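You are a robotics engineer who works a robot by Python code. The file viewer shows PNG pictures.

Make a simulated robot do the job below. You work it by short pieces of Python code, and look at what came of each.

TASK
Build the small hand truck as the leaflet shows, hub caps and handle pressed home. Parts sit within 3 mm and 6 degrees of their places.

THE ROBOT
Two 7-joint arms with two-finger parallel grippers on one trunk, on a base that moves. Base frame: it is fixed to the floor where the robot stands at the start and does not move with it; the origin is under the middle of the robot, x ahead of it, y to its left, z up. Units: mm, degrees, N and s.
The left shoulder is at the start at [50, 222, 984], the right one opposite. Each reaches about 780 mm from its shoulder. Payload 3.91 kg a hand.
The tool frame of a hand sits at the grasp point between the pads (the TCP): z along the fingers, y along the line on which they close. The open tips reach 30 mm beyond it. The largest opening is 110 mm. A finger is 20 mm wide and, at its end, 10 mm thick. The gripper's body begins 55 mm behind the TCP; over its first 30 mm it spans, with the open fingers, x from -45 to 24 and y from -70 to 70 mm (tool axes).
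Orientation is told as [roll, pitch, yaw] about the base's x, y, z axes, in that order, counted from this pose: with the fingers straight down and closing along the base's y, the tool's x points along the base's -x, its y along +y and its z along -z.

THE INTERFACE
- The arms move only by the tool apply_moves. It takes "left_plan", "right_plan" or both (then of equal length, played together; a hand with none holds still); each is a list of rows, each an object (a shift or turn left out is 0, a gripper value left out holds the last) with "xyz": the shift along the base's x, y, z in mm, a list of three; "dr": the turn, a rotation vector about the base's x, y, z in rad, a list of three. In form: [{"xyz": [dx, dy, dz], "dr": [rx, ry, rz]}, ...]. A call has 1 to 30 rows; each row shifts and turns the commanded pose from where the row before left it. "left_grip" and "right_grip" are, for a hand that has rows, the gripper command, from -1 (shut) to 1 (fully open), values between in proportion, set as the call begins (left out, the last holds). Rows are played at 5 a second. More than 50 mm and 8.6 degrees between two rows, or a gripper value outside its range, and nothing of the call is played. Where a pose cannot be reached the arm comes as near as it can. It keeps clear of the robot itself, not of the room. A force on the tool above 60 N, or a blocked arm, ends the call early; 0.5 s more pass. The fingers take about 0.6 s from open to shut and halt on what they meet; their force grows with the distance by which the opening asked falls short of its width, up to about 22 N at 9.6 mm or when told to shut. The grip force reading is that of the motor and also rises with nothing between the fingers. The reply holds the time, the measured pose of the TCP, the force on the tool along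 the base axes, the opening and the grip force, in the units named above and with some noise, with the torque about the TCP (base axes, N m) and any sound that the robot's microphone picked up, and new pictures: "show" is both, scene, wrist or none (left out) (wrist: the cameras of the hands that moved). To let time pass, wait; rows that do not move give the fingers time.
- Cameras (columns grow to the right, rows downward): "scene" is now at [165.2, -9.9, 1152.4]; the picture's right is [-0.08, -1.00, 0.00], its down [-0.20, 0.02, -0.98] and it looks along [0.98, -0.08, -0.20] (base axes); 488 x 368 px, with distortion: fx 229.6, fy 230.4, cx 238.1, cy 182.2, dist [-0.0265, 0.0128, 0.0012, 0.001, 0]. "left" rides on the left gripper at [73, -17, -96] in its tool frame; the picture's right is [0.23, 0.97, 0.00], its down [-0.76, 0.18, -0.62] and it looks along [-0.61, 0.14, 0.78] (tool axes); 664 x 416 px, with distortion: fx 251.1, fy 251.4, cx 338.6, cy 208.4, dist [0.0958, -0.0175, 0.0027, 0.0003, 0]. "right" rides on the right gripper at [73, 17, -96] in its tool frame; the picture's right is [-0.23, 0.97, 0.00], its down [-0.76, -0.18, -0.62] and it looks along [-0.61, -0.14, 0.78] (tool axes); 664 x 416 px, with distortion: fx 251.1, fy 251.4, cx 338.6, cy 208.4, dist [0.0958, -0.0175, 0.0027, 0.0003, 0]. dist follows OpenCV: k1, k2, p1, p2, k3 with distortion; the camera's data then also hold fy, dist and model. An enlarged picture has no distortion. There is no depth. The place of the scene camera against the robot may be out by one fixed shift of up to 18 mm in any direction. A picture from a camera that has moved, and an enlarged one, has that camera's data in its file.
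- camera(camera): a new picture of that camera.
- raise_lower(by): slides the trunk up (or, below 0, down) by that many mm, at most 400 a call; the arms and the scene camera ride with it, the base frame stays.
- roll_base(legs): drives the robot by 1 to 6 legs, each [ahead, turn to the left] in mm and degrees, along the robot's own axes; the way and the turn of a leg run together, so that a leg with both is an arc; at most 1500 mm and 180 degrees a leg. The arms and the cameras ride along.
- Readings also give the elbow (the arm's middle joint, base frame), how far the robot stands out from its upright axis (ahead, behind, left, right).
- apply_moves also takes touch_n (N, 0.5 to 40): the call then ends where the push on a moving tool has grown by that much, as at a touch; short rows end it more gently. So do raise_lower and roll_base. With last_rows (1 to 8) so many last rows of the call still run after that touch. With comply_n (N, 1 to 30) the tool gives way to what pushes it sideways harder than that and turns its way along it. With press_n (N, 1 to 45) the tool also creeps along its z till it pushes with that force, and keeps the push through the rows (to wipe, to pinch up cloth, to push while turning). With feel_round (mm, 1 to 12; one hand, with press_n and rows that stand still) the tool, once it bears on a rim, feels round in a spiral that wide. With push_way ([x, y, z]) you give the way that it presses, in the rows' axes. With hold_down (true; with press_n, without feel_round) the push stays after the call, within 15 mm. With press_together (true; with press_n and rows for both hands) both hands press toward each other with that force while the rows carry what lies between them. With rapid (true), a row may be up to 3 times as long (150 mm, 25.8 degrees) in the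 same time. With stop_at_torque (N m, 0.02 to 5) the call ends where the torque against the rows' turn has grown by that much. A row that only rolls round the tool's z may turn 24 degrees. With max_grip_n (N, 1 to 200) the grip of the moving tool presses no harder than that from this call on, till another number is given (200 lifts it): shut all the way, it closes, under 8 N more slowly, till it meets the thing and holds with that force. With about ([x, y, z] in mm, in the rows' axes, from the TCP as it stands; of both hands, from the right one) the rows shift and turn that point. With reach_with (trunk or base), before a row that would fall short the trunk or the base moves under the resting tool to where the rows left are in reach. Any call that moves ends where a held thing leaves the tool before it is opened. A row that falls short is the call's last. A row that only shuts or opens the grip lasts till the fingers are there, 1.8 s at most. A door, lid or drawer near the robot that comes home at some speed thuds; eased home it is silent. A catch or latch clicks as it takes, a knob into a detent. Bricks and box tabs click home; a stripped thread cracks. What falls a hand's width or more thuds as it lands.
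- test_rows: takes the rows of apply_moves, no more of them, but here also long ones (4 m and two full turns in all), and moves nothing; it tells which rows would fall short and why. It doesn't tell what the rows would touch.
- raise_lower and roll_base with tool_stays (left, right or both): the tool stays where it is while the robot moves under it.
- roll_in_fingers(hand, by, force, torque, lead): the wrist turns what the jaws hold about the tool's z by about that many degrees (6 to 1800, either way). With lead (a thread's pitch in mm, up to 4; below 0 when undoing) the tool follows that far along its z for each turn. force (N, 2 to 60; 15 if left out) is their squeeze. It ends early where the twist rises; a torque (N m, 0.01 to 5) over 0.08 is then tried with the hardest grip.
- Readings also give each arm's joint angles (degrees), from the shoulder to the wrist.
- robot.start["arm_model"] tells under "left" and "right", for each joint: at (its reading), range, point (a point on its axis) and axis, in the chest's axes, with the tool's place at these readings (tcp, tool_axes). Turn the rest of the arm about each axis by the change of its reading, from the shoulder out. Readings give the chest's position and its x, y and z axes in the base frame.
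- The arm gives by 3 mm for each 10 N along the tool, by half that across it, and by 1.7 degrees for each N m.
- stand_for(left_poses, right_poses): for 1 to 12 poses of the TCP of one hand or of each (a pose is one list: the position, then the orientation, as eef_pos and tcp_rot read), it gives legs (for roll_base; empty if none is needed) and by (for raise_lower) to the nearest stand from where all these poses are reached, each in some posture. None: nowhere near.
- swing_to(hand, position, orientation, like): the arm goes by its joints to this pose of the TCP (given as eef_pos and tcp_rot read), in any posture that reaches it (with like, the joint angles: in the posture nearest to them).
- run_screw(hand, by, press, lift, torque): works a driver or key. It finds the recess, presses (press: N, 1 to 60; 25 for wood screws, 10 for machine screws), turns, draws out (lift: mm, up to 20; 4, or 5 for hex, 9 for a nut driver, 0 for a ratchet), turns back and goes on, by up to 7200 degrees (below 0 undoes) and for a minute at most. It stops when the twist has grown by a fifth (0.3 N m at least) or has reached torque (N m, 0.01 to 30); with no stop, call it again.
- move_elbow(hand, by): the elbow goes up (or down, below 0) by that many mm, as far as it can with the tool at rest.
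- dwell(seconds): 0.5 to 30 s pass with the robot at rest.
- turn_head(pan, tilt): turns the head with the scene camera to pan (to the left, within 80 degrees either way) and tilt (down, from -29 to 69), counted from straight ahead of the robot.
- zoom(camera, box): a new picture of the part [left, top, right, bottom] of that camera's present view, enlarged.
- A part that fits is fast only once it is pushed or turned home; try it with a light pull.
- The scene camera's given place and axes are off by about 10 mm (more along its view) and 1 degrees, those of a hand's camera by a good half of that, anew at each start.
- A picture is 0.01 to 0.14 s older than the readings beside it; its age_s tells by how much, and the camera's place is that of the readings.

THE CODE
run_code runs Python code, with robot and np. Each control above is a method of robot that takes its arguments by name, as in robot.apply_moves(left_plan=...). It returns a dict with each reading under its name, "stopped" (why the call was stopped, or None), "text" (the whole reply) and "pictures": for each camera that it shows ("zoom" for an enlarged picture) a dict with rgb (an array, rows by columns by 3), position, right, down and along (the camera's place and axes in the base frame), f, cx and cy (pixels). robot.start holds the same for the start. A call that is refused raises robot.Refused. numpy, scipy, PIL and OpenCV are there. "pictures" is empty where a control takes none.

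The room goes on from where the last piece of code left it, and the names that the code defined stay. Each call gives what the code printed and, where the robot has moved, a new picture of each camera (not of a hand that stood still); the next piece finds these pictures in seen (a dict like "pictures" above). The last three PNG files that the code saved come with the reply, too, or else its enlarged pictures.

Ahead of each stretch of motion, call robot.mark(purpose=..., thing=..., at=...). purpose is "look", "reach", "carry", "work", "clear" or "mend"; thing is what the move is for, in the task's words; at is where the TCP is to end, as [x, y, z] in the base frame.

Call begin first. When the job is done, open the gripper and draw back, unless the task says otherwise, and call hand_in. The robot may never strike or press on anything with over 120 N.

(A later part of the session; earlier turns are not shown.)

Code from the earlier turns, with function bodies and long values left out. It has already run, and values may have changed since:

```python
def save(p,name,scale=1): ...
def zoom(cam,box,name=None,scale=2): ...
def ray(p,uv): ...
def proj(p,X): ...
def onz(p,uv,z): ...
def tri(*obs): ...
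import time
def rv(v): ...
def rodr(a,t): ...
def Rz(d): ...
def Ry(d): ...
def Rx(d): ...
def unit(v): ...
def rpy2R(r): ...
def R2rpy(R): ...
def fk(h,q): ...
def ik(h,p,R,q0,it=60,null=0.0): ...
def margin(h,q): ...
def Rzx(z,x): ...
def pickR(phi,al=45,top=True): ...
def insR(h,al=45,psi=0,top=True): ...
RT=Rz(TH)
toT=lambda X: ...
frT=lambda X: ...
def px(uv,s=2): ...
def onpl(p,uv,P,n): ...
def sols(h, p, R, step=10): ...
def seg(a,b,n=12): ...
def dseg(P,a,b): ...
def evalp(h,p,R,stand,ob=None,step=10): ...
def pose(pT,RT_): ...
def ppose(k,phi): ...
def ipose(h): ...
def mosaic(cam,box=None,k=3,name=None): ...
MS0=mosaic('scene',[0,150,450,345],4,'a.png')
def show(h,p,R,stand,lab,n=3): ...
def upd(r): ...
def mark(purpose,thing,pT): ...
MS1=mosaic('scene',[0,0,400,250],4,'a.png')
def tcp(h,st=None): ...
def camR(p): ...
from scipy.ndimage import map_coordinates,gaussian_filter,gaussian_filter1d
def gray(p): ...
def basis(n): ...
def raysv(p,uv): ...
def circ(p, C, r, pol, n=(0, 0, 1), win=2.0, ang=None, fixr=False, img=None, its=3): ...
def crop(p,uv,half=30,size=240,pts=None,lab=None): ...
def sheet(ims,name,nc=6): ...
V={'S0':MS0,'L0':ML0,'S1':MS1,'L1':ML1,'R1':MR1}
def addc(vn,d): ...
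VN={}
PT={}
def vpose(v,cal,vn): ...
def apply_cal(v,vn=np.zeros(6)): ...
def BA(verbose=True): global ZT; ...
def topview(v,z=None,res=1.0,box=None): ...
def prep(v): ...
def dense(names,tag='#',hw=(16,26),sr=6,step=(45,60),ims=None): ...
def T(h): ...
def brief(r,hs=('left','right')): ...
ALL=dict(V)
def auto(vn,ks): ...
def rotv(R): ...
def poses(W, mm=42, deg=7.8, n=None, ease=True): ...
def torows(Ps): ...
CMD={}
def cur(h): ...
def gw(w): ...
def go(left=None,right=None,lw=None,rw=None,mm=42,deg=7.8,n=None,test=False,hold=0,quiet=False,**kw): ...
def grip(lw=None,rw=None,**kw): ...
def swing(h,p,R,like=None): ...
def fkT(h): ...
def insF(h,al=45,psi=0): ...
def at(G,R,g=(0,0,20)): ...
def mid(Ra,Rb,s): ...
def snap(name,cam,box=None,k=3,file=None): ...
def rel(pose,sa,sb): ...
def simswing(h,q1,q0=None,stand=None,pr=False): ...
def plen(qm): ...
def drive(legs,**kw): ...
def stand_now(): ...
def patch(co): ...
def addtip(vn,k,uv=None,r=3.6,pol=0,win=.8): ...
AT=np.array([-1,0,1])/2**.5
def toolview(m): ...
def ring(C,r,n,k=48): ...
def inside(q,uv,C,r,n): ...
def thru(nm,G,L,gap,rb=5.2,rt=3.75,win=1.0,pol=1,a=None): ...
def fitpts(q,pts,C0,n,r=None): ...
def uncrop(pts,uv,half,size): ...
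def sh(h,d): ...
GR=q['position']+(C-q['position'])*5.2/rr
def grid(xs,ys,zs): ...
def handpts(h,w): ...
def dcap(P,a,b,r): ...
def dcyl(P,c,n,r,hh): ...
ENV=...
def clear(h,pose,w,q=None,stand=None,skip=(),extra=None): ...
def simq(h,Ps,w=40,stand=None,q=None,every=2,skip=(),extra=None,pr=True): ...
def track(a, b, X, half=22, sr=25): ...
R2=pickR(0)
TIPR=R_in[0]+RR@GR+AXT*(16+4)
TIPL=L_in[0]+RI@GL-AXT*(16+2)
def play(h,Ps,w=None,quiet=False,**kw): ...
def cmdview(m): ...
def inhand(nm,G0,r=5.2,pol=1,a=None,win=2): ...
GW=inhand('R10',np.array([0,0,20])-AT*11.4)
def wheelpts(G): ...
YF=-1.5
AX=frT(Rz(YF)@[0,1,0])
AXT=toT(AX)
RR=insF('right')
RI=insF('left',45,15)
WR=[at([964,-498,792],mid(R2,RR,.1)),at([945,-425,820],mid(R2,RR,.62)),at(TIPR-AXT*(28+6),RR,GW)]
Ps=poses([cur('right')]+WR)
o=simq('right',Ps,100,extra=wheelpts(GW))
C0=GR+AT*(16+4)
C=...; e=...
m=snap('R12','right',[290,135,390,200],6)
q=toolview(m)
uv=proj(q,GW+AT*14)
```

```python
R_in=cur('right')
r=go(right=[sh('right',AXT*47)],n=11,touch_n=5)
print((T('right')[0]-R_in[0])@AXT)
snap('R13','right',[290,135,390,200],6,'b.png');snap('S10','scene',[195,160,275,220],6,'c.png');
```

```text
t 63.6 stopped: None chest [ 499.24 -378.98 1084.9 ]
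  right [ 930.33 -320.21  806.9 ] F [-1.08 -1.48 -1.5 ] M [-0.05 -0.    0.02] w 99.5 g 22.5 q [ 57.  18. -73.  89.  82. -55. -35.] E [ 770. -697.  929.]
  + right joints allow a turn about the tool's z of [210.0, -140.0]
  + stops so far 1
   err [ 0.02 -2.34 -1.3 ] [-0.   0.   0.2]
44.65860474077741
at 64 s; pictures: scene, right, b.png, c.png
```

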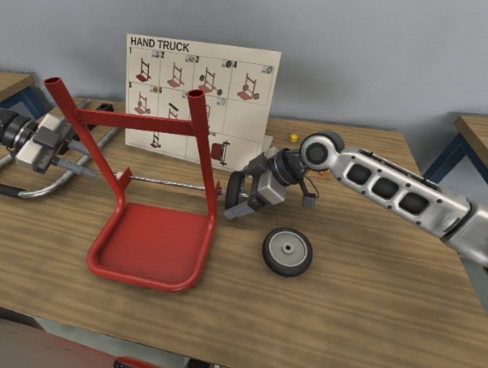

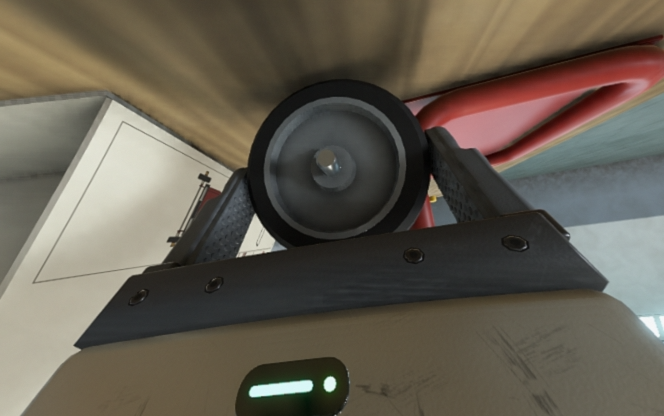

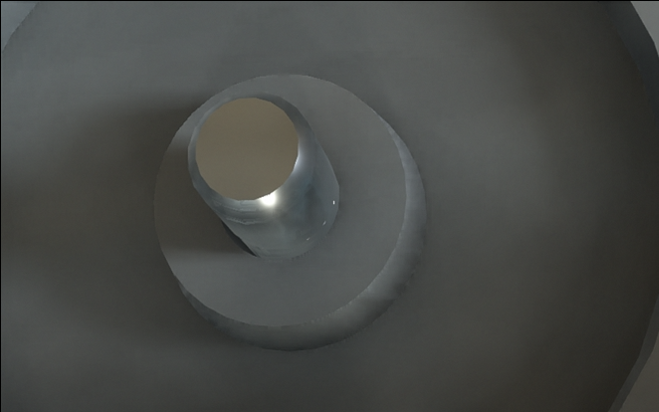

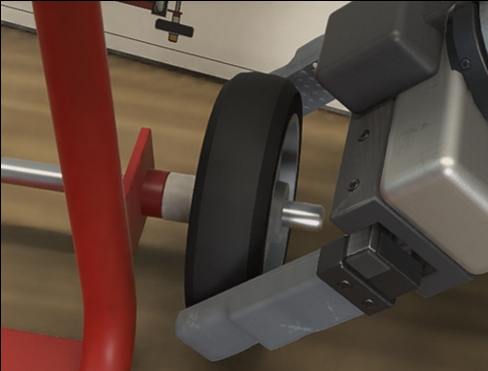

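```python
q=toolview(ALL['R13']);C,rr,e,E=circ(q,onpl(q,(247,148),GW-15*AT,AT),4,-1,n=AT,win=.5,img=gaussian_filter(q['rgb'][...,0].astype(float)-q['rgb'][...,2],1));print('tip',RR@(C-GW+15*AT),rr,e)
TIPR2=cur('right')[0]+RR@C;print(TIPR2,TIPR)
ENV['whR']=lambda P:dcyl(P,[931.5,-306,792],AXT,50,14)
def selfclear(P,r,stand):
    Q=(P-[stand[0],stand[1],stand[3]])@Rz(stand[2])
    head=np.linalg.norm(Q-[85,15,135],axis=1)-115
    chest=np.linalg.norm(np.maximum(abs(Q-[0,0,-50])-[105,130,90],0),axis=1)-25
    d=np.minimum(head,chest)-r;d[-18:-13]=99;return d.min()
import multiprocessing as mp,os
print(os.cpu_count())
def optpath(h,start,pre,W0,post,w,q0=None,stand=None,extra=None,skip=(),iters=25,pop=28,cl0=35,m0=14,ends=(2,2),sig=(35,.25),seed=0,endcost=None):
    stand=stand or stand_now();rng=np.random.default_rng(seed)
    def mk(x): return [start]+pre+[(W[0]+x[6*i:6*i+3]*sig[0],rv(x[6*i+3:6*i+6]*sig[1])@W[1]) for i,W in enumerate(W0)]+post
    def cost(x):
        Ps=poses(mk(x));o=simq(h,Ps,w,stand,q0,extra=extra,skip=skip,pr=False)
        P=np.array([p for p,R in Ps]);c=np.linalg.norm(np.diff(P,axis=0),axis=1).sum()/42+.5*len(Ps)+(np.diff(P,2,axis=0)**2).sum()/1500
        c+=np.abs(np.diff([a[0] for a in o],axis=0)).sum()/60
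        for i,(q,e,m,cl,k,Pp,r) in enumerate(o):
            c+=max(e-.5,0)+max(m0-m,0)**2/25+max(20-selfclear(Pp,r,stand),0)**2/100
            if ends[0]<=i<len(o)-ends[1]: c+=max(cl0-cl,0)**2/60
        if endcost: c+=endcost(o[-1])
        return c
    n=6*len(W0);mu=np.zeros(n);sd=np.ones(n);best=(cost(mu),mu)
    for it in range(iters):
        X=mu+sd*rng.standard_normal((pop,n));c=np.array([cost(x) for x in X]);k=np.argsort(c)[:pop//4]
        if c[k[0]]<best[0]: best=(c[k[0]],X[k[0]])
        sd=.8*sd+.2*np.sqrt(((X[k]-mu)**2).mean(0))*.8;mu=X[k].mean(0)
    print('cost',best[0]);return mk(best[1])
R1=pickR(-40);RIc=cur('left')[1]
t=time.time()
WLp=optpath('left',cur('left'),[],[at([900,30,1060],mid(RIc,R1,.25)),at([900,-150,1110],mid(RIc,R1,.5)),at([870,-400,1040],mid(RIc,R1,.8))],[at([835.6,-428.6,810],R1)],110,iters=16,pop=24)
print(time.time()-t);o=simq('left',poses(WLp),110)
```

```text
tip [-0.55  0.01  0.17] 3.959519885700611 0.00161548497383035
[ 929.62 -330.11  793.22] [ 930.1  -332.62  792.25]
2
cost 97.63349705411126
23.22043228149414
0 [927.  32. 843.] [  38.   85.  -54.   78.  139.  -72. -117.] e0 m25 c41 upL [ 622.  130. 1057.]
2 [938.  31. 889.] [  42.   87.  -51.   82.  133.  -73. -119.] e0 m31 c46 upL [ 617.  132. 1070.]
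4 [945.  27. 946.] [  47.   89.  -46.   87.  128.  -76. -123.] e0 m36 c54 upL [ 610.  134. 1082.]
6 [ 948.   20. 1001.] [  53.   90.  -41.   91.  123.  -78. -128.] e0 m37 c56 upL [ 607.  134. 1088.]
8 [ 949.   10. 1052.] [  58.   89.  -36.   95.  118.  -82. -134.] e0 m33 c64 cross [ 609.  134. 1090.]
10 [ 935.  -35. 1109.] [  74.   72.  -30.   96.  105. -108. -124.] e0 m7 c36 upL [ 688.  111. 1073.]
12 [ 913. -105. 1149.] [  97.   62.  -49.   99.  109. -115. -116.] e4 m0 c52 upL [ 732.   84. 1117.]
14 [ 897. -186. 1153.] [ 106.   53.  -59.  104.  112. -112. -109.] e0 m3 c92 upR [ 762.   54. 1148.]
16 [ 888. -268. 1142.] [ 106.   43.  -61.  108.  110. -105. -103.] e0 m10 c62 upR [ 795.   14. 1157.]
18 [ 881. -349. 1124.] [106.  32. -64. 108. 104. -99. -99.] e0 m16 c39 upR [ 826.  -39. 1164.]
20 [ 874. -428. 1099.] [105.  19. -68. 106.  97. -93. -97.] e0 m22 c82 upL [ 846. -100. 1165.]
22 [ 864. -501. 1060.] [102.   9. -74. 102.  88. -86. -99.] e0 m29 c89 upR [ 855. -156. 1153.]
24 [ 848. -509.  986.] [ 97.   9. -84. 114.  71. -78. -97.] e0 m30 c55 upR [ 861. -156. 1124.]
26 [ 836. -477.  910.] [ 91.  14. -97. 126.  49. -75. -90.] e0 m18 c32 upR [ 862. -132. 1089.]
28 [ 827. -432.  840.] [  84.   20. -111.  133.   24.  -74.  -86.] e0 m11 c1 upL [ 854.  -98. 1047.]
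29 [ 825. -420.  824.] [  82.   22. -115.  134.   18.  -74.  -86.] e0 m10 c-6 upL [ 850.  -87. 1037.]
  worst e 4 m 0 (-6, 'upL')
at 64 s; pictures: none, as the robot has not moved
```

```python
R1=pickR(-65);Rs=insR('left',65,-5)
WLp=optpath('left',cur('left'),[],[at([800,20,825],mid(RIc,Rs,.5)),at([770,-200,815],Rs),at([775,-400,815],mid(Rs,R1,.3))],[at([835.6,-428.6,805],R1)],110,iters=30,pop=24,m0=10,sig=(25,.2))
o=simq('left',poses(WLp),110);print([round(selfclear(x[5],x[6],stand_now())) for x in o])
go(left=WLp[1:],test=True);
```

```text
cost 53.595881532484604
0 [927.  32. 843.] [  38.   85.  -54.   78.  139.  -72. -117.] e0 m25 c41 upL [ 622.  130. 1057.]
2 [865.  41. 843.] [  32.   96.  -58.   87.  146.  -70. -126.] e0 m18 c35 axle [ 589.  136. 1100.]
4 [781.  48. 843.] [  29.  108.  -67.   97.  151.  -69. -140.] e0 m13 c63 upL [ 557.  129. 1153.]
6 [746.  22. 843.] [  26.  111.  -66.  106.  146.  -68. -133.] e0 m18 c55 plate [ 554.  125. 1169.]
8 [747. -62. 841.] [  22.  108.  -59.  120.  142.  -59. -111.] e0 m22 c47 plate [ 566.  127. 1161.]
10 [ 748. -146.  840.] [ 17.  99. -48. 130. 130. -52. -84.] e0 m14 c40 plate [ 589.  134. 1121.]
12 [ 749. -229.  839.] [ 17.  80. -42. 135. 109. -56. -49.] e0 m9 c33 plate [ 620.  126. 1026.]
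14 [ 750. -311.  849.] [ 24.  60. -46. 138.  90. -60. -41.] e0 m6 c36 cross [661.  85. 945.]
16 [ 752. -389.  867.] [ 32.  43. -53. 136.  77. -64. -40.] e0 m8 c35 cross [709.  19. 895.]
18 [ 755. -435.  880.] [ 35.  34. -57. 133.  71. -63. -50.] e0 m11 c35 cross [733. -22. 881.]
20 [ 759. -438.  881.] [ 39.  33. -59. 132.  71. -64. -62.] e0 m12 c35 cross [746. -27. 890.]
22 [ 765. -438.  880.] [ 44.  32. -62. 132.  69. -67. -72.] e0 m12 c39 cross [762. -32. 902.]
24 [ 772. -437.  878.] [ 48.  31. -65. 132.  66. -69. -83.] e0 m12 c43 upR [775. -36. 913.]
26 [ 780. -436.  874.] [ 51.  31. -68. 133.  62. -69. -94.] e0 m11 c44 wh1 [784. -38. 924.]
28 [ 790. -434.  867.] [  53.   32.  -72.  133.   57.  -69. -105.] e0 m11 c39 wh1 [789. -36. 933.]
30 [ 801. -430.  857.] [  55.   33.  -76.  133.   51.  -67. -117.] e0 m11 c36 wh1 [791. -30. 940.]
32 [ 813. -425.  843.] [  56.   35.  -80.  133.   43.  -63. -128.] e0 m11 c32 wh1 [788. -21. 944.]
34 [ 826. -418.  825.] [  56.   38.  -85.  131.   35.  -57. -140.] e0 m13 c28 wh1 [781.  -9. 947.]
35 [ 830. -416.  819.] [  56.   39.  -87.  131.   32.  -55. -143.] e0 m13 c26 wh1 [779.  -6. 947.]
  worst e 0 m 6 (26, 'wh1')
[99, 99, 99, 99, 99, 99, 99, 99, 99, 99, 99, 99, 79, 65, 59, 60, 62, 66, 71, 77, 83, 91, 96, 96, 95, 93, 92, 90, 88, 86, 84, 82, 81, 80, 80, 81]
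35 rows: every row is in reach
at 64 s; pictures: scene
```

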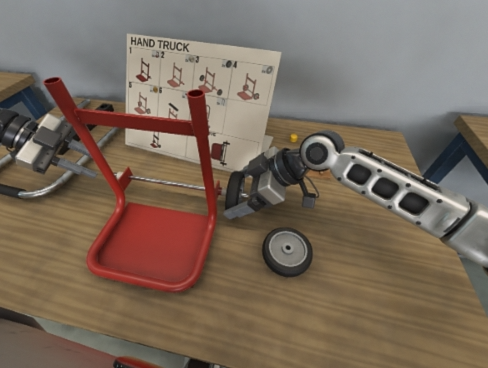

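```python
qe=o[-1][0];PsL=poses(WLp);oL=o
pk=at([835.6,-428.6,754.2],R1);qk=simq('left',poses([WLp[-1],pk]),110,q=qe,pr=False)[-1][0]
GW0=np.array([0,0,20])-AT*11.4
up=lambda W,d:(W[0]+np.array([0,0,d]),W[1])
WLb=optpath('left',pk,[up(pk,35)],[up(WLp[3],10),up(WLp[2],30),up(WLp[1],30),at(TIPL+AXT*65+[-50,0,35],RI,GW0)],[at(TIPL+AXT*34,RI,GW0)],100,q0=qk,extra=wheelpts(GW0),skip=['wh1'],iters=30,pop=24,m0=10,sig=(20,.15),cl0=30,ends=(3,3))
o=simq('left',poses(WLb),100,q=qk,extra=wheelpts(GW0),skip=['wh1'])
m=ALL['R3'];print([toT(onz(m,uv,752.5)) for uv in [(896,96),(934,232),(1050,42),(1090,180)]])
R3_=pickR(0);p0=cur('right')[0]
PsR=poses([cur('right'),(p0-AXT*30+[0,0,25],RR),at([990,-420,840],mid(RR,R3_,.5)),at([1091,-511.4,795],R3_)]);oR=simq('right',PsR,110,every=3)
def between(a,b): return (np.linalg.norm(a[5][:,None]-b[5][None],axis=2)-a[6][:,None]-b[6][None]).min()
print(min(between(a,oR[-1]) for a in oL))
```

```text
cost 46.93285779731679
0 [ 830. -416.  768.] [  50.   38.  -90.  125.   25.  -49. -144.] e0 m19 c0 table [764.  -6. 925.]
2 [ 829. -416.  808.] [  54.   39.  -86.  129.   34.  -54. -141.] e0 m15 c27 whR [776.  -6. 943.]
4 [ 822. -416.  819.] [  55.   38.  -82.  129.   46.  -56. -134.] e0 m15 c36 table [778.  -6. 945.]
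6 [ 807. -416.  827.] [  53.   39.  -79.  129.   55.  -57. -125.] e0 m15 c32 cross [775.  -5. 942.]
8 [ 789. -415.  832.] [  51.   39.  -76.  130.   62.  -56. -117.] e0 m14 c30 cross [768.  -1. 936.]
10 [ 771. -415.  836.] [  48.   41.  -74.  131.   68.  -55. -108.] e0 m13 c32 upR [757.   5. 928.]
12 [ 754. -414.  839.] [ 44.  42. -71. 131.  73. -52. -99.] e0 m13 c31 upR [744.  12. 920.]
14 [ 743. -414.  842.] [ 39.  44. -70. 131.  78. -48. -92.] e0 m13 c31 upR [729.  20. 913.]
16 [ 740. -412.  846.] [ 36.  45. -68. 131.  84. -45. -84.] e0 m13 c37 upR [717.  27. 910.]
18 [ 740. -391.  850.] [ 35.  50. -65. 133.  89. -46. -73.] e0 m11 c40 plate [706.  44. 921.]
20 [ 741. -349.  853.] [ 33.  59. -62. 134. 100. -45. -69.] e0 m10 c40 plate [681.  78. 950.]
22 [ 742. -294.  857.] [ 29.  72. -58. 134. 116. -46. -71.] e0 m10 c37 plate [647. 111. 995.]
24 [ 744. -234.  860.] [ 26.  85. -55. 132. 130. -50. -75.] e0 m12 c37 cross [ 616.  131. 1050.]
26 [ 756. -153.  865.] [ 26.  99. -54. 129. 136. -56. -93.] e0 m15 c36 cross [ 583.  135. 1118.]
28 [775. -72. 868.] [  28.  107.  -55.  120.  138.  -62. -108.] e0 m24 c28 upL [ 563.  130. 1152.]
30 [804.   5. 871.] [  30.  109.  -55.  110.  135.  -66. -120.] e0 m29 c27 upL [ 556.  128. 1159.]
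32 [855.  54. 857.] [  32.   96.  -53.   87.  137.  -77. -132.] e0 m27 c42 upL [ 588.  136. 1105.]
34 [921.  58. 817.] [  33.   81.  -51.   70.  136.  -77. -124.] e0 m28 c16 table [ 630.  127. 1041.]
35 [938.  59. 806.] [  35.   77.  -50.   65.  135.  -77. -123.] e0 m29 c5 table [ 643.  121. 1025.]
  worst e 0 m 9 (0, 'table')
[array([1118.04, -462.96,  752.5 ]), array([1068.39, -462.41,  752.5 ]), array([1117.86, -513.41,  752.5 ]), array([1068.69, -511.94,  752.5 ])]
0 [ 930. -318.  808.] [ 57.  18. -73.  89.  82. -55. -34.] e0 m41 c4 whR [ 772. -696.  931.]
3 [ 933. -370.  843.] [ 63.  25. -72.  96.  84. -63. -40.] e0 m48 c25 whR [ 774. -731.  962.]
6 [ 953. -397.  855.] [ 70.  24. -76.  95.  80. -71. -53.] e0 m44 c45 wh1 [ 789. -728.  996.]
9 [ 981. -420.  859.] [ 76.  23. -81.  94.  72. -75. -66.] e0 m40 c43 leaf [ 800. -722. 1021.]
12 [1009. -451.  853.] [ 80.  24. -87.  94.  62. -74. -80.] e0 m41 c44 leaf [ 800. -728. 1035.]
15 [1044. -483.  833.] [ 80.  26. -95.  94.  48. -67. -91.] e0 m48 c40 rack [ 796. -736. 1037.]
18 [1077. -511.  809.] [  79.   27. -102.   90.   33.  -58.  -99.] e0 m45 c25 rack [ 792. -742. 1029.]
  worst e 0 m 40 (4, 'whR')
67.38914462238398
at 64 s; pictures: none, as the robot has not moved
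```

```python
def play2(PL,PR,lw=None,rw=None,quiet=False,**kw):
    a={}
    for h,P,w in (('left',PL,lw),('right',PR,rw)):
        if P is None: continue
        a[h+'_plan']=torows(P)
        if w is not None: a[h+'_grip']=gw(w)
    r=upd(robot.apply_moves(**a,**kw))
    hs=[h for h,P in (('left',PL),('right',PR)) if P is not None]
    for h,P in (('left',PL),('right',PR)):
        if P is None: continue
        if r['stopped']: CMD.pop(h,None)
        else: CMD[h]=P[-1]
    if not quiet or r['stopped']:
        brief(r,hs)
        for h,P in (('left',PL),('right',PR)):
            if P is not None: print('   err',T(h)[0]-P[-1][0],np.degrees(rotv(T(h)[1]@P[-1][1].T)))
    return r
def okrest(h,Ps,w,lim=18,**kw):
    o=simq(h,Ps,w,pr=False,**kw);c=min(x[3] for x in o);e=max(x[1] for x in o);print('rest: clearance %.0f err %.1f'%(c,e))
    return c>lim and e<3 and np.linalg.norm(T(h)[0]-Ps[0][0])<8
mark('clear','wheel',PsR[3][0]);r=grip(rw=110)
mark('reach','second wheel',PsL[-1][0])
r=play2(PsL[:12],PsR[:12])
if not r['stopped'] and okrest('left',PsL[11:],110):
    r=play2(PsL[11:19],PsR[11:],lw=110,rw=38)
    if not r['stopped'] and okrest('left',PsL[18:],110):
        r=play('left',PsL[18:])
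        snap('L9','left',[190,60,490,290],3,'a.png');snap('R14','right',[240,110,440,235],4,'b.png')
```

```text
t 64.2 stopped: None chest [ 499.25 -378.88 1084.9 ]
  right [ 930.58 -319.83  807.4 ] F [ 0.14 -1.33  0.1 ] M [-0.   -0.01 -0.02] w 109.7 g 0.1 q [ 57.  18. -73.  89.  82. -55. -35.] E [ 770. -697.  929.]
  + left_mean force [0.0, 0.18, -0.18]
  + right_mean force [-0.62, -0.83, -0.55]
  + right joints allow a turn about the tool's z of [210.0, -140.0]
  + stops so far 1
t 66.9 stopped: None chest [ 499.16 -378.77 1084.9 ]
  left [ 745.6  -190.42  837.5 ] F [-0.95 -1.2  -0.8 ] M [ 0.03  0.01 -0.03] w 31.9 g 0.0 q [ 20.  91. -48. 134. 119. -52. -66.] E [ 598.  136. 1080.]
  right [1000.   -442.82  857.  ] F [ 0.23 -0.63 -0.4 ] M [ 0.01 -0.02  0.  ] w 109.7 g 0.0 q [ 78.  24. -84.  94.  66. -76. -76.] E [ 803. -723. 1029.]
  + left joints allow a turn about the tool's z of [100.0, -230.0]
  + right joints allow a turn about the tool's z of [300.0, -100.0]
  + stops so far 1
   err [-2.47 -2.47 -1.58] [ 0.02 -0.52  0.08]
   err [ 0.78 -2.43  0.33] [-0.43  0.22  0.03]
rest: clearance 26 err 0.1
t 68.7 stopped: None chest [ 499.25 -378.88 1085.4 ]
  left [ 753.48 -434.27  879.  ] F [-0.9 -0.8 -0.1] M [ 0.    0.01 -0.02] w 110.0 g 0.0 q [ 38.  35. -60. 134.  71. -60. -49.] E [738. -17. 889.]
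  right [1078.18 -513.57  808.6 ] F [-0.17 -0.58  0.7 ] M [0.03 0.03 0.04] w 38.0 g 0.1 q [  79.   27. -101.   90.   33.  -58.  -99.] E [ 791. -741. 1025.]
  + left joints allow a turn about the tool's z of [130.0, -240.0]
  + right joints allow a turn about the tool's z of [300.0, -110.0]
  + stops so far 1
   err [-1.89  1.02 -1.48] [-0.09 -0.33  0.09]
   err [ 1.32 -2.17 -0.54] [-0.21 -0.1   0.19]
rest: clearance 26 err 0.1
t 72.5 stopped: None chest [ 499.85 -378.95 1083.6 ]
  left [ 829.4  -417.54  818.2 ] F [ 0.19 -0.12 -0.3 ] M [-0.   -0.01 -0.03] w 110.0 g 0.2 q [  58.   38.  -90.  131.   32.  -54. -141.] E [786.  -6. 953.]
  + left joints allow a turn about the tool's z of [120.0, -230.0]
  + stops so far 1
   err [-0.23 -1.76 -0.94] [ 0.3   0.3  -0.24]
at 73 s; pictures: scene, right, left, a.png, b.png
```

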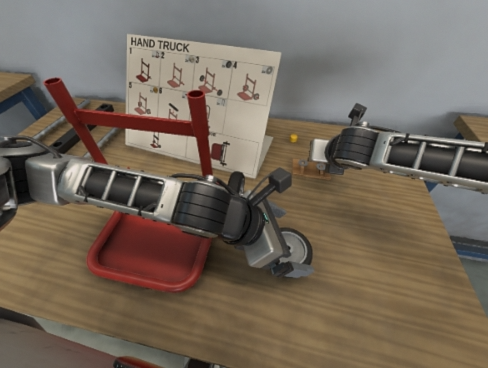

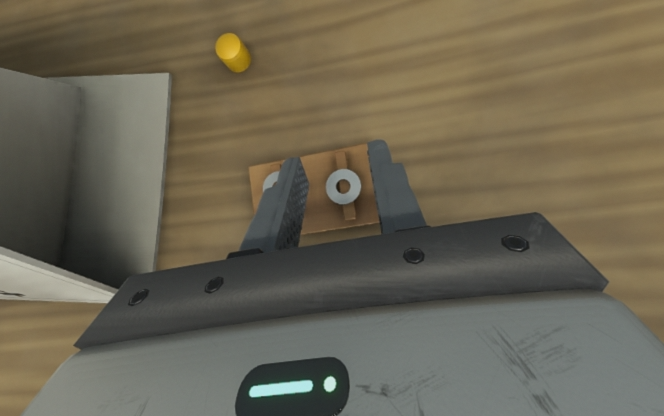

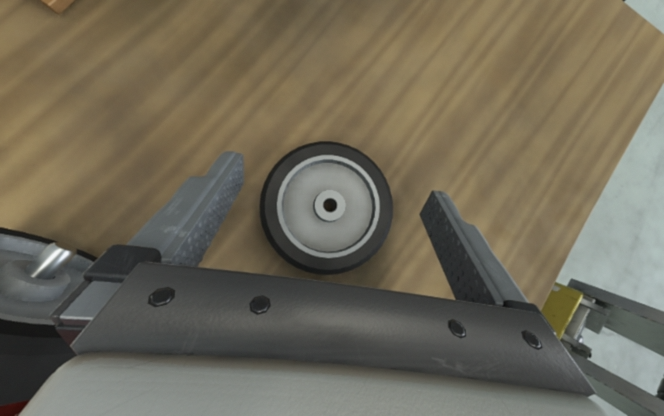

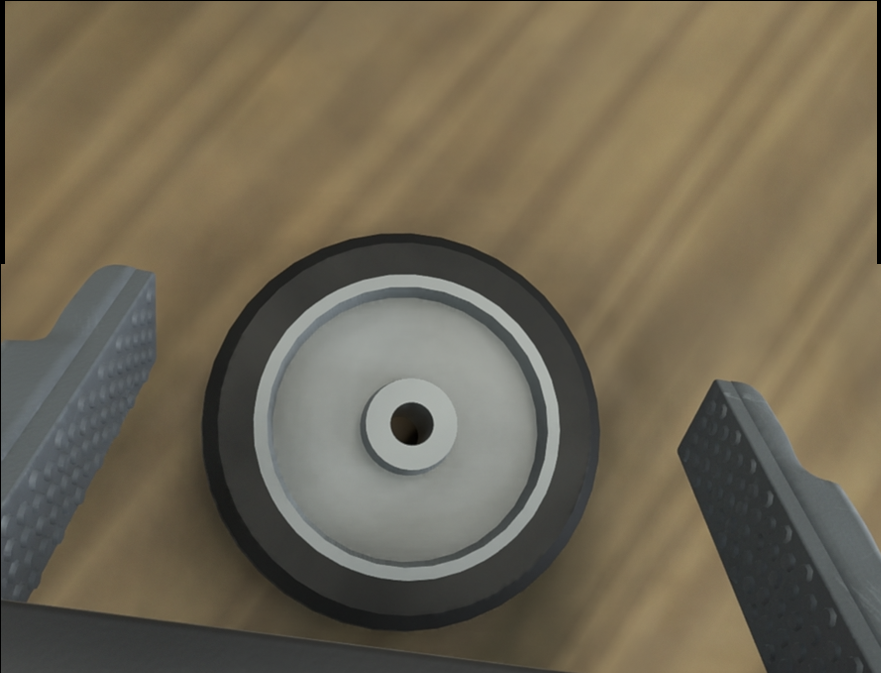

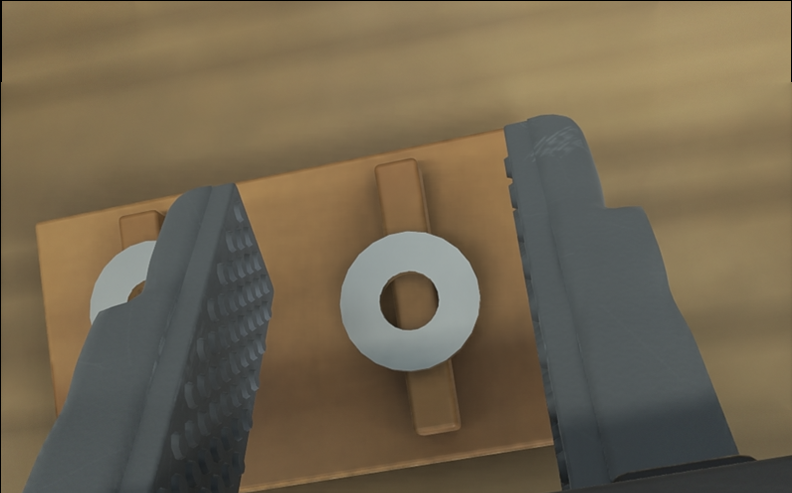

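```python
def rb(q): return gaussian_filter(q['rgb'][...,0].astype(float)-q['rgb'][...,2],.8)
q=cmdview(ALL['L9'])
CW,rr,e,E=circ(q,onz(q,(412,423),765.6),5.2,1);print(CW,rr,e)
C2,r2,e,E=circ(q,CW,36.5,-1,ang=np.arange(0,360,4));print(C2,r2,e,q['position']+(C2-q['position'])*36.61/r2)
q=cmdview(ALL['R14'])
CA,rr,e,E=circ(q,onz(q,(410,300),755.4),12.5,1,img=rb(q));print(CA,rr,e,q['position']+(CA-q['position'])*12.5/rr)
print(circ(q,CA,5.3,-1,img=rb(q))[:3])
a,b=ALL['R3'],ALL['R14']
print('rack corner',[toT(x) if len(x)==3 else x for x in tri((a,(823,124)),(b,(36,224)),(MS1,(1233,478)))])
print('rail end',[toT(x) if len(x)==3 else x for x in tri((a,(1090,181)),(b,(438,433)))])
top=onz(a,(864,282),744);print(toT(top),toT(onpl(a,(866,291),top,RT[:,0])))
V['R15']=snap('R15','right',[170,10,300,100],5,'a.png')
sheet([crop(a,(1070,130),80,600),crop(MS0,(1180,292),60,600)],'b.png')
```

```text
[ 835.86 -428.44  765.6 ] 5.198840075287587 0.009689507007633047
[ 835.91 -428.26  765.6 ] 36.94659739612601 0.0029253211743842655 [ 835.97 -427.98  767.23]
[1091.3 -509.6  755.4] 12.583007103774833 0.010782253126127905 [1091.07 -509.74  756.55]
(array([1091.31, -509.59,  755.4 ]), np.float64(5.250989972849052), np.float64(0.008615309311661434))
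rack corner [array([1123.66, -438.62,  744.56]), array([0.4 , 0.77, 1.03])]
rail end [array([1068.7 , -512.46,  751.49]), array([0.34, 0.34])]
[1064.1 -437.5  744. ] [1064.1  -437.7   737.83]
at 73 s; pictures: a.png, b.png
```

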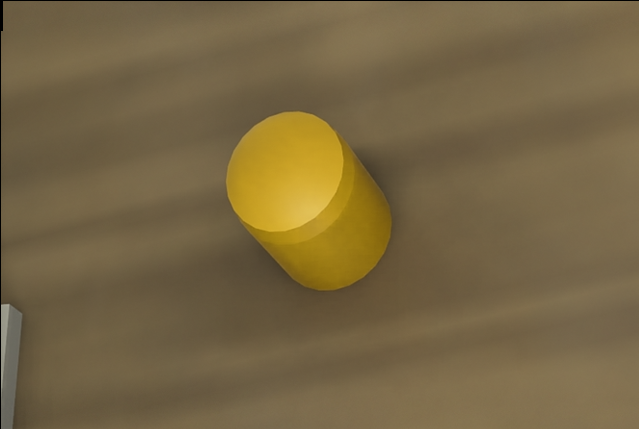

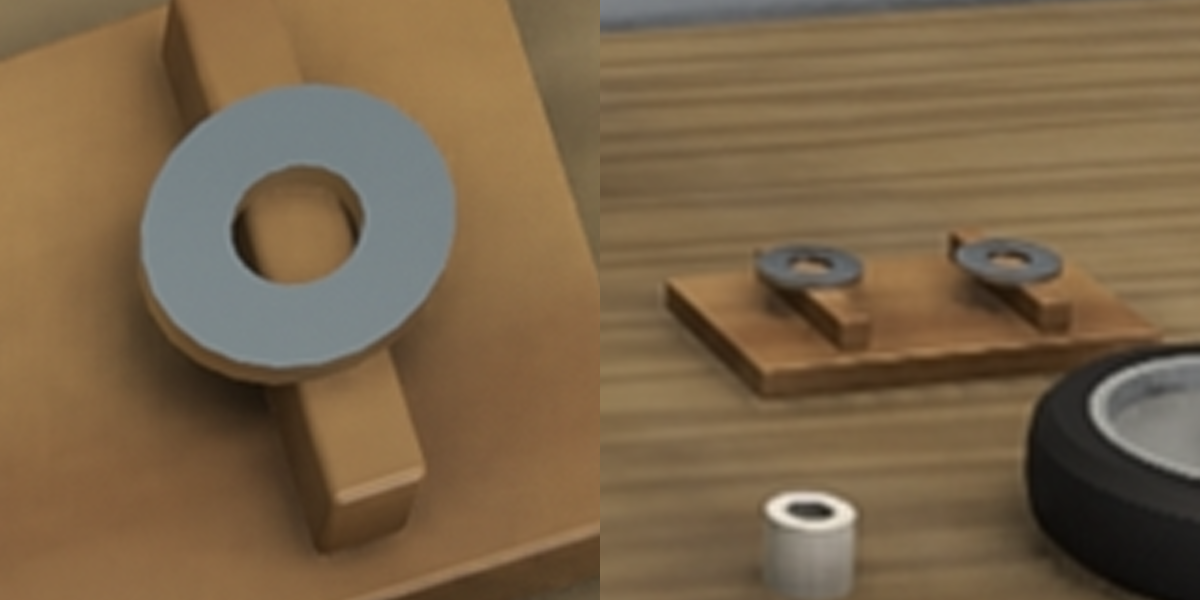

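```python
del V['R15']
pk=at([835.9,-428.2,755.4],R1);pr_=at([1091.1,-509.7,762.8],R3_)
mark('reach','second wheel',pk[0])
r=go(left=[pk],right=[pr_],mm=18)
if np.linalg.norm(r['right_force'])<3 and np.linalg.norm(r['left_force'])<3: r=grip(lw=0,rw=0)
snap('L10','left',[190,60,490,290],3,'a.png');snap('R16','right',[285,140,395,209],6,'b.png')
GWL=inhand('L10',GW0);inhand('L10',GWL,36.6,-1)
GA=inhand('R16',np.array([0,0,20])+AT*6.3,12.5,-1)
```

```text
t 73.7 stopped: None chest [ 499.86 -378.85 1083.6 ]
  left [ 828.12 -416.38  769.3 ] F [0.44 0.35 0.1 ] M [-0.03 -0.01 -0.03] w 110.0 g 0.1 q [  53.   38.  -93.  125.   25.  -48. -141.] E [773.  -5. 935.]
  right [1077.03 -510.52  778.  ] F [ 0.85 -0.5   0.7 ] M [ 0.03 -0.   -0.01] w 38.0 g 0.2 q [  75.   26. -102.   86.   29.  -56.  -97.] E [ 792. -737. 1010.]
  + left joints allow a turn about the tool's z of [110.0, -220.0]
  + right joints allow a turn about the tool's z of [280.0, -110.0]
  + stops so far 1
   err [-1.8  -1.   -0.24] [ 0.15  0.38 -0.18]
   err [ 0.07 -0.82  1.06] [-0.07  0.1   0.13]
t 74.7 stopped: None chest [ 499.85 -378.95 1083.6 ]
  left [ 828.26 -416.1   769.2 ] F [ 0.6  -0.07 -0.6 ] M [-0.01 -0.01 -0.02] w 98.6 g 22.0 q [  52.   38.  -93.  125.   25.  -48. -141.] E [770.  -9. 933.]
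  right [1076.92 -510.6   778.  ] F [-0.13 -0.29 -0.3 ] M [-0.   -0.03  0.  ] w 23.8 g 21.6 q [  75.   26. -102.   86.   29.  -56.  -97.] E [ 792. -737. 1010.]
  + left_mean force [-0.03, 0.25, 0.22]
  + right_mean force [-0.12, -0.28, -0.21]
  + left joints allow a turn about the tool's z of [110.0, -220.0]
  + right joints allow a turn about the tool's z of [280.0, -110.0]
  + stops so far 1
L10 in hand [ 8.71  0.29 12.58] r 5.173 e 0.000 by size [ 8.34  0.39 13.15]
L10 in hand [ 8.59  0.09 12.46] r 36.443 e 0.003 by size [ 8.28  0.17 12.93]
R16 in hand [-4.61 -0.03 24.3 ] r 12.393 e 0.011 by size [-5.25 -0.19 25.39]
at 75 s; pictures: scene, right, left, a.png, b.png
```

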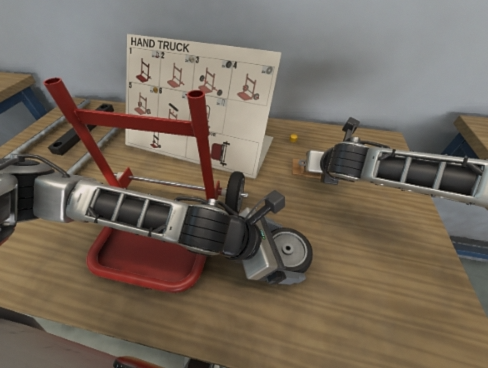

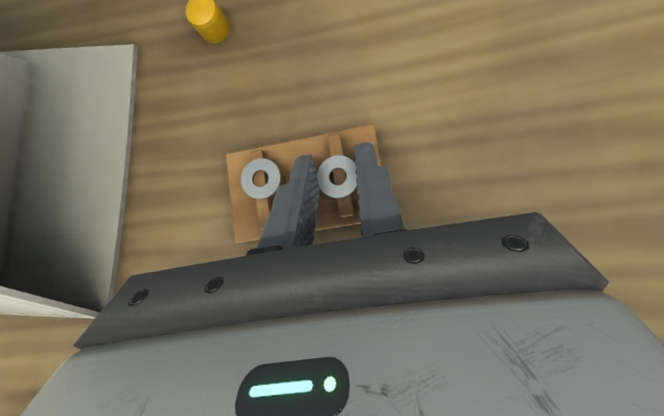

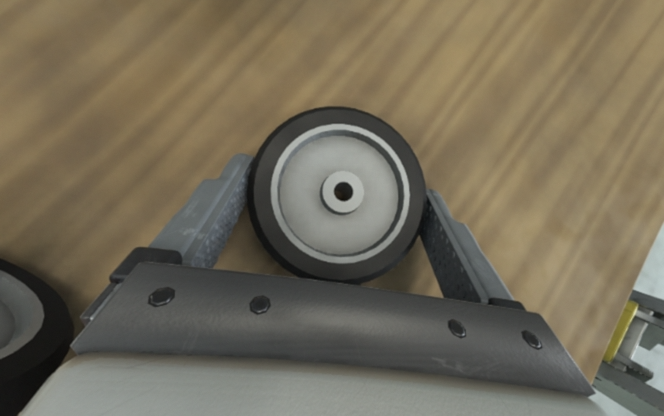

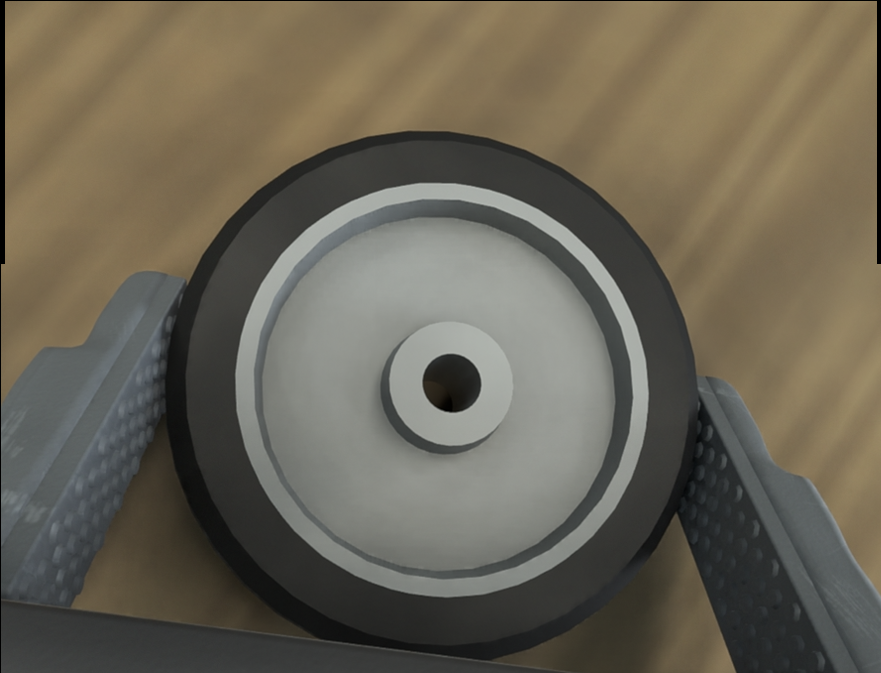

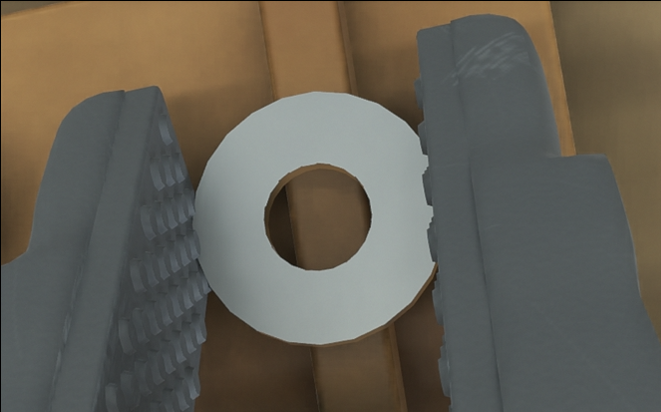

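```python
ENV.pop('wh1')
GWL=np.array([8.35,.35,13.05]);GA=np.array([-5.0,-.12,24.95])
PsL=poses([cur('left')]+WLb[1:-1]+[at(TIPL+AXT*(28+3)+[0,0,.5],RI,GWL)]);oL=simq('left',PsL,100,extra=wheelpts(GWL),every=99)
TIPR=np.array([929.8,-331,792.6])
PsR=poses([cur('right'),at([1085,-506,797],mid(R3_,RR,.06)),at([985,-420,825],mid(R3_,RR,.62)),at(TIPR-AXT*(3+5),RR,GA)]);oR=simq('right',PsR,25,every=3)
n=len(PsR);k=len(PsL)-n;print(len(PsL),n,[round(between(a,b)) for a,b in zip(oL[k:],oR)],[round(x[3]) for x in oL])
go(left=WLb[1:],test=True);
```

```text
0 [ 830. -415.  770.] [  53.   38.  -92.  125.   25.  -48. -141.] e0 m19 c1 table [772.  -7. 934.]
35 [938.  56. 807.] [  39.   78.  -56.   66.  137.  -75. -123.] e0 m27 c4 axle [ 643.  122. 1031.]
  worst e 0 m 9 (1, 'table')
0 [1077. -510.  777.] [  75.   26. -102.   87.   29.  -56.  -97.] e0 m45 c-7 rack [ 791. -735. 1009.]
3 [1061. -497.  823.] [ 79.  26. -95.  90.  48. -64. -95.] e0 m49 c33 rack [ 795. -738. 1031.]
6 [1030. -472.  837.] [ 78.  26. -88.  90.  62. -70. -85.] e0 m45 c47 rack [ 797. -734. 1029.]
9 [ 996. -442.  843.] [ 75.  25. -82.  91.  73. -72. -71.] e0 m43 c69 table [ 795. -732. 1016.]
12 [ 968. -411.  840.] [ 70.  25. -76.  92.  81. -70. -57.] e0 m45 c62 whR [ 787. -732.  992.]
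15 [ 941. -378.  821.] [ 61.  25. -73.  93.  85. -61. -44.] e0 m48 c21 axle [ 771. -732.  955.]
17 [ 929. -360.  807.] [ 56.  25. -72.  93.  85. -56. -38.] e0 m48 c5 axle [ 759. -730.  934.]
  worst e 0 m 43 (-7, 'rack')
36 18 [120, 138, 161, 185, 211, 234, 250, 266, 283, 303, 325, 334, 334, 334, 334, 334, 334, 334] [1, 21, 27, 31, 36, 34, 33, 31, 31, 32, 33, 34, 32, 30, 31, 34, 37, 38, 40, 39, 40, 41, 38, 36, 37, 34, 36, 29, 28, 29, 27, 30, 42, 10, 15, 4]
35 rows: every row is in reach
at 75 s; pictures: scene
```

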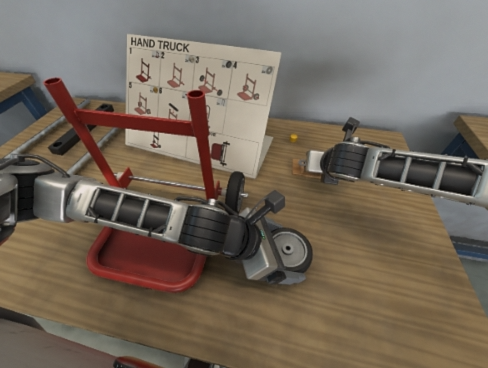

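```python
Wm=WLb[1:-2]+[(WLb[-2][0]+[0,12,0],WLb[-2][1]),at(TIPL+AXT*(28+20)+[0,0,4],RI,GWL)]
PsL=poses([cur('left')]+Wm)+[at(TIPL+AXT*(28+3)+[0,0,.5],RI,GWL)];oL=simq('left',PsL,100,extra=wheelpts(GWL),every=99)
PsR=poses([cur('right'),at([1085,-506,797],mid(R3_,RR,.06)),at([985,-425,825],mid(R3_,RR,.62)),at(TIPR-AXT*(3+18)+[0,0,3],RR,GA)])+[at(TIPR-AXT*(3+5),RR,GA)]
k=len(PsL)-len(PsR);print([round(x[3]) for x in oL],k)
if min(x[3] for x in oL[1:-2])>14:
    mark('carry','second wheel',PsL[-1][0])
    r=play('left',PsL[:k+1])
    if not r['stopped'] and r['left_grip_width']>95 and okrest('left',PsL[k:-3],100,extra=wheelpts(GWL)):
        r=play2(PsL[k:],PsR)
        snap('L11','left',[190,60,490,290],3);inhand('L11',GWL);inhand('L11',GWL,36.6,-1)
        m=snap('L12','left',[295,160,395,225],6);q=toolview(m);uv=proj(q,GWL+AT*14)
        sheet([crop(q,uv,50,600),crop(q,uv,50,600,pts=np.vstack([proj(q,ring(GWL+AT*28,5.2,AT)),proj(q,ring(GWL+AT*32,5,AT,24))]))],'a.png')
        snap('R17','right',[285,140,395,209],6,'b.png');inhand('R17',GA,12.5,0)
```

```text
0 [ 830. -415.  770.] [  53.   38.  -92.  125.   25.  -48. -141.] e0 m19 c1 table [772.  -7. 934.]
36 [938.  56. 807.] [  39.   78.  -56.   66.  137.  -75. -123.] e0 m27 c4 axle [ 643.  122. 1031.]
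  worst e 0 m 9 (1, 'table')
[1, 21, 27, 31, 36, 34, 33, 31, 31, 32, 33, 34, 31, 30, 31, 34, 37, 38, 40, 39, 40, 41, 37, 36, 37, 34, 35, 27, 26, 26, 25, 33, 50, 20, 19, 9, 4] 18
t 78.8 stopped: None chest [ 499.85 -378.95 1083.3 ]
  left [ 739.39 -390.29  850.1 ] F [ 0.1  -0.01 -2.  ] M [0.09 0.02 0.03] w 98.6 g 22.0 q [ 38.  51. -68. 133.  89. -43. -73.] E [713.  49. 928.]
  + left joints allow a turn about the tool's z of [100.0, -240.0]
  + stops so far 1
   err [-0.88  0.63  0.45] [ 0.02 -0.06  0.29]
rest: clearance 20 err 0.1
t 82.9 stopped: None chest [ 499.91 -377.55 1083.5 ]
  left [935.08  57.49 806.9 ] F [-0.36  0.35 -1.9 ] M [ 0.03 -0.04  0.01] w 98.6 g 22.0 q [  36.   79.  -54.   67.  137.  -75. -123.] E [ 640.  125. 1029.]
  right [ 929.44 -359.78  807.3 ] F [-0.02  0.71 -0.2 ] M [-0.01  0.    0.  ] w 23.8 g 22.6 q [ 56.  25. -72.  93.  86. -55. -39.] E [ 761. -731.  938.]
  + left joints allow a turn about the tool's z of [50.0, -300.0]
  + right joints allow a turn about the tool's z of [210.0, -130.0]
  + stops so far 1
   err [-2.46  1.24 -0.06] [ 0.1  -0.29  0.25]
   err [0.52 0.38 0.59] [ 0.3  -0.22  0.19]
L11 in hand [ 8.44  0.38 13.14] r 5.219 e 0.002 by size [ 8.7   0.31 12.74]
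L11 in hand [ 8.32  0.18 13.02] r 36.633 e 0.010 by size [ 8.39  0.16 12.92]
R17 in hand [-5.07 -0.04 24.88] r 12.556 e 0.134 by size [-4.73  0.04 24.32]
at 83 s; pictures: scene, right, left, a.png, b.png
```

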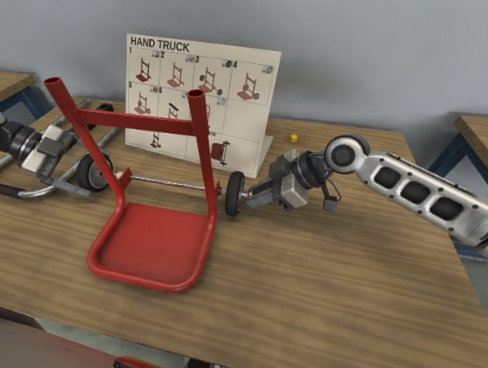

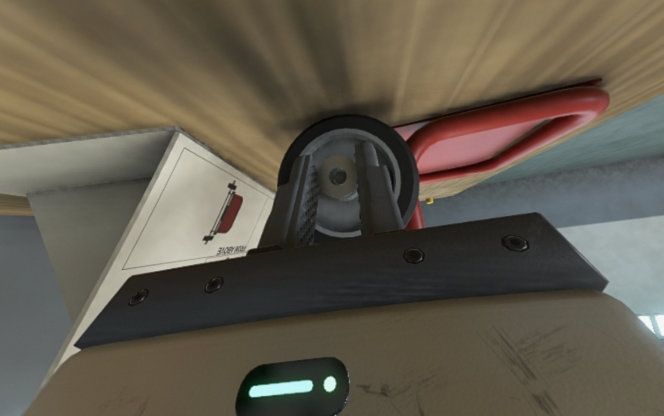

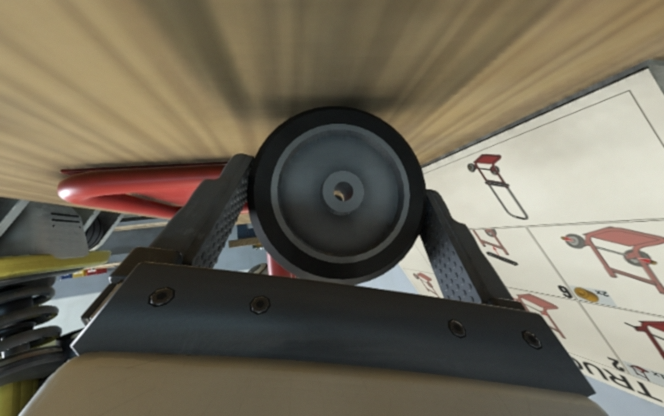

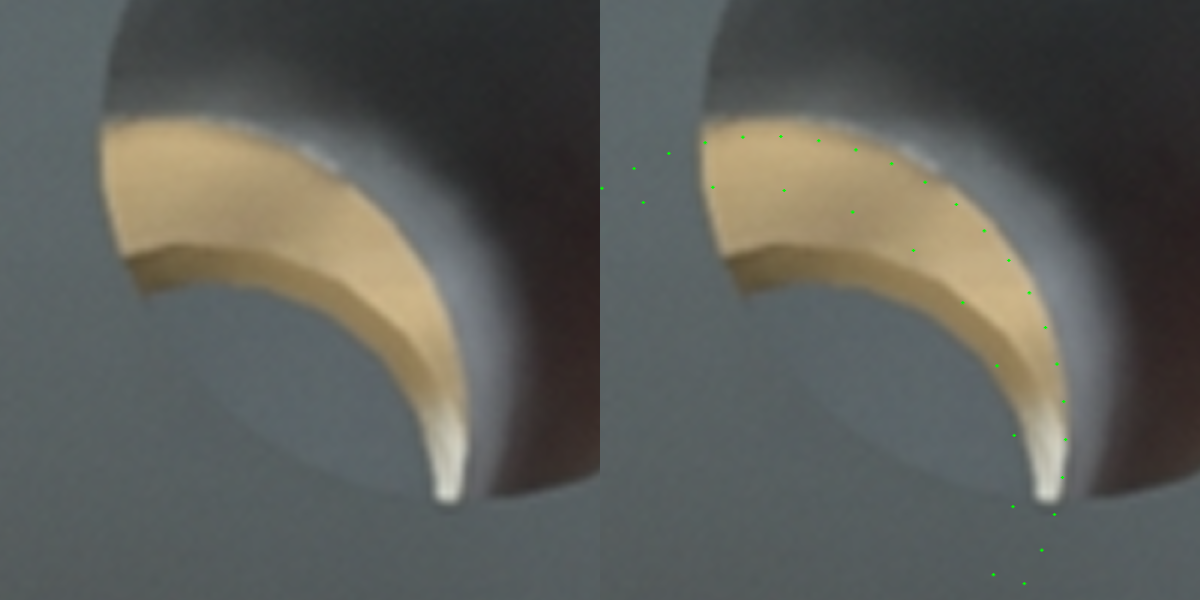

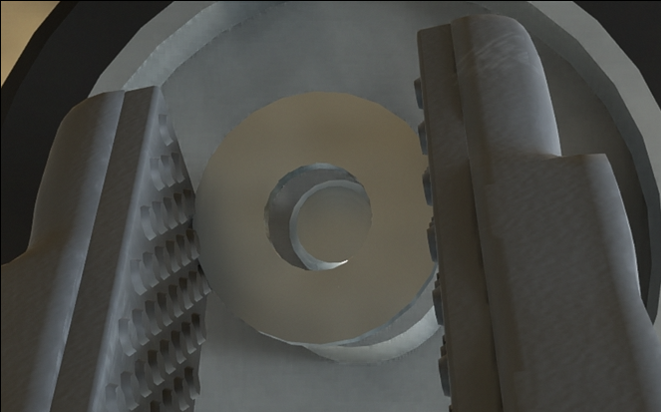

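```python
C0=GWL+AT*28;Cf,rr,e=fitpts(q,uncrop([(103,122),(170,117),(240,125),(300,147),(350,185),(410,245),(450,315),(467,400),(464,490)],uv,50,600),C0,AT,5.2);print('far rim',RI@(Cf-C0),e)
for g in (3,4.5):
    C0=Cf+AT*(g+1);C,rr,e=fitpts(q,uncrop([(125,257),(180,243),(255,250),(330,278),(385,322),(430,380),(455,450)],uv,50,600),C0,AT,5);print(g,RI@(C-C0),e)
    C0=Cf+AT*(g);C,rr,e=fitpts(q,uncrop([(148,295),(210,283),(280,293),(340,322),(390,370),(422,430),(433,495)],uv,50,600),C0,AT,4);print(g,RI@(C-C0),e)
print(fkT('left')[0]-CMD['left'][0])
m=snap('S11','scene',[30,20,290,300],4);apply_cal(m,VN['S3'])
for k in ('lfTL','lfTR','soL','soR','brL'):
    u_,c=track(ALL['S3'],m,PT[k]);print(k,u_-proj(m,PT[k]),round(c,2),toT(onz(m,u_,PT[k][2])-PT[k]))
```

```text
far rim [ 0.09 -0.   -0.31] 0.03957275549067152
3 [ 0.79 -0.02  1.46] 0.044385712883123825
3 [ 1.01 -0.03  1.36] 0.02413209105645756
4.5 [ 1.06 -0.03  1.23] 0.0402424650233199
4.5 [ 1.29 -0.03  1.13] 0.018701285072603064
[-2.38  2.4  -0.3 ]
lfTL [0.13 0.26] 0.99 [-0.52 -0.37  0.  ]
lfTR [0.06 0.5 ] 0.98 [-0.76 -0.07  0.  ]
soL [0.99 0.08] 1.0 [ 0.  -0.4  0. ]
soR [0.17 0.19] 1.0 [-0.11 -0.09  0.  ]
brL [ 0.25 -0.02] 0.97 [ 0.04 -0.14  0.  ]
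at 83 s; pictures: 289_zoom.png, 290_zoom.png, 291_zoom.png
```

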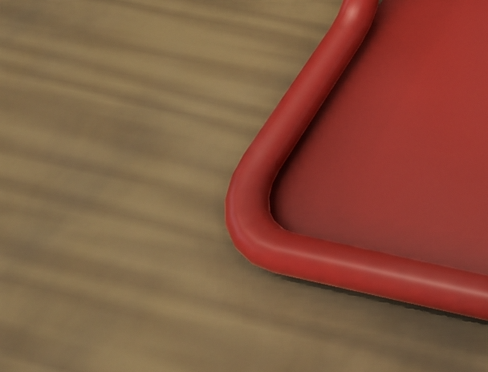

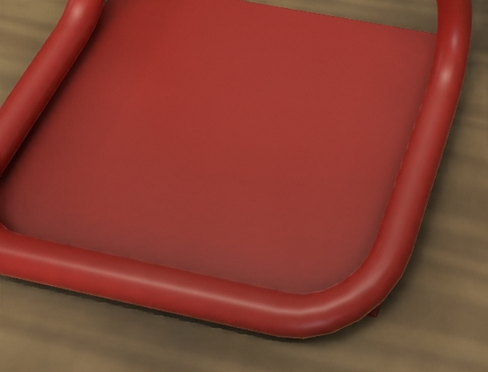

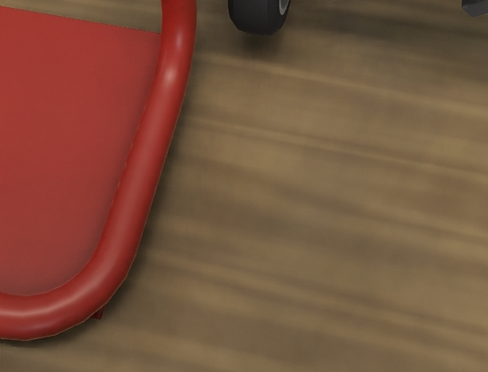

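```python
mark('carry','second wheel',cur('left')[0]-AXT*48)
r=go(left=[sh('left',-AXT*2.5+[1.2,0,1.15])],n=1)
m=snap('L13','left',[295,160,395,225],6);q=toolview(m);uv=proj(q,GWL+AT*14)
sheet([crop(q,uv,50,600,pts=np.vstack([proj(q,ring(Cf,5.2,AT)),proj(q,ring(Cf+AT*3,5,AT,24))]))],'a.png')
```

```text
t 83.4 stopped: None chest [ 499.91 -377.55 1083.5 ]
  left [937.74  54.45 807.8 ] F [-0.29  0.13 -2.  ] M [0.05 0.01 0.02] w 98.6 g 22.0 q [  37.   79.  -54.   68.  137.  -75. -123.] E [ 640.  122. 1031.]
  + left joints allow a turn about the tool's z of [50.0, -300.0]
  + stops so far 1
   err [-0.93  0.7  -0.31] [ 0.1  -0.29  0.25]
at 83 s; pictures: scene, a.png
```

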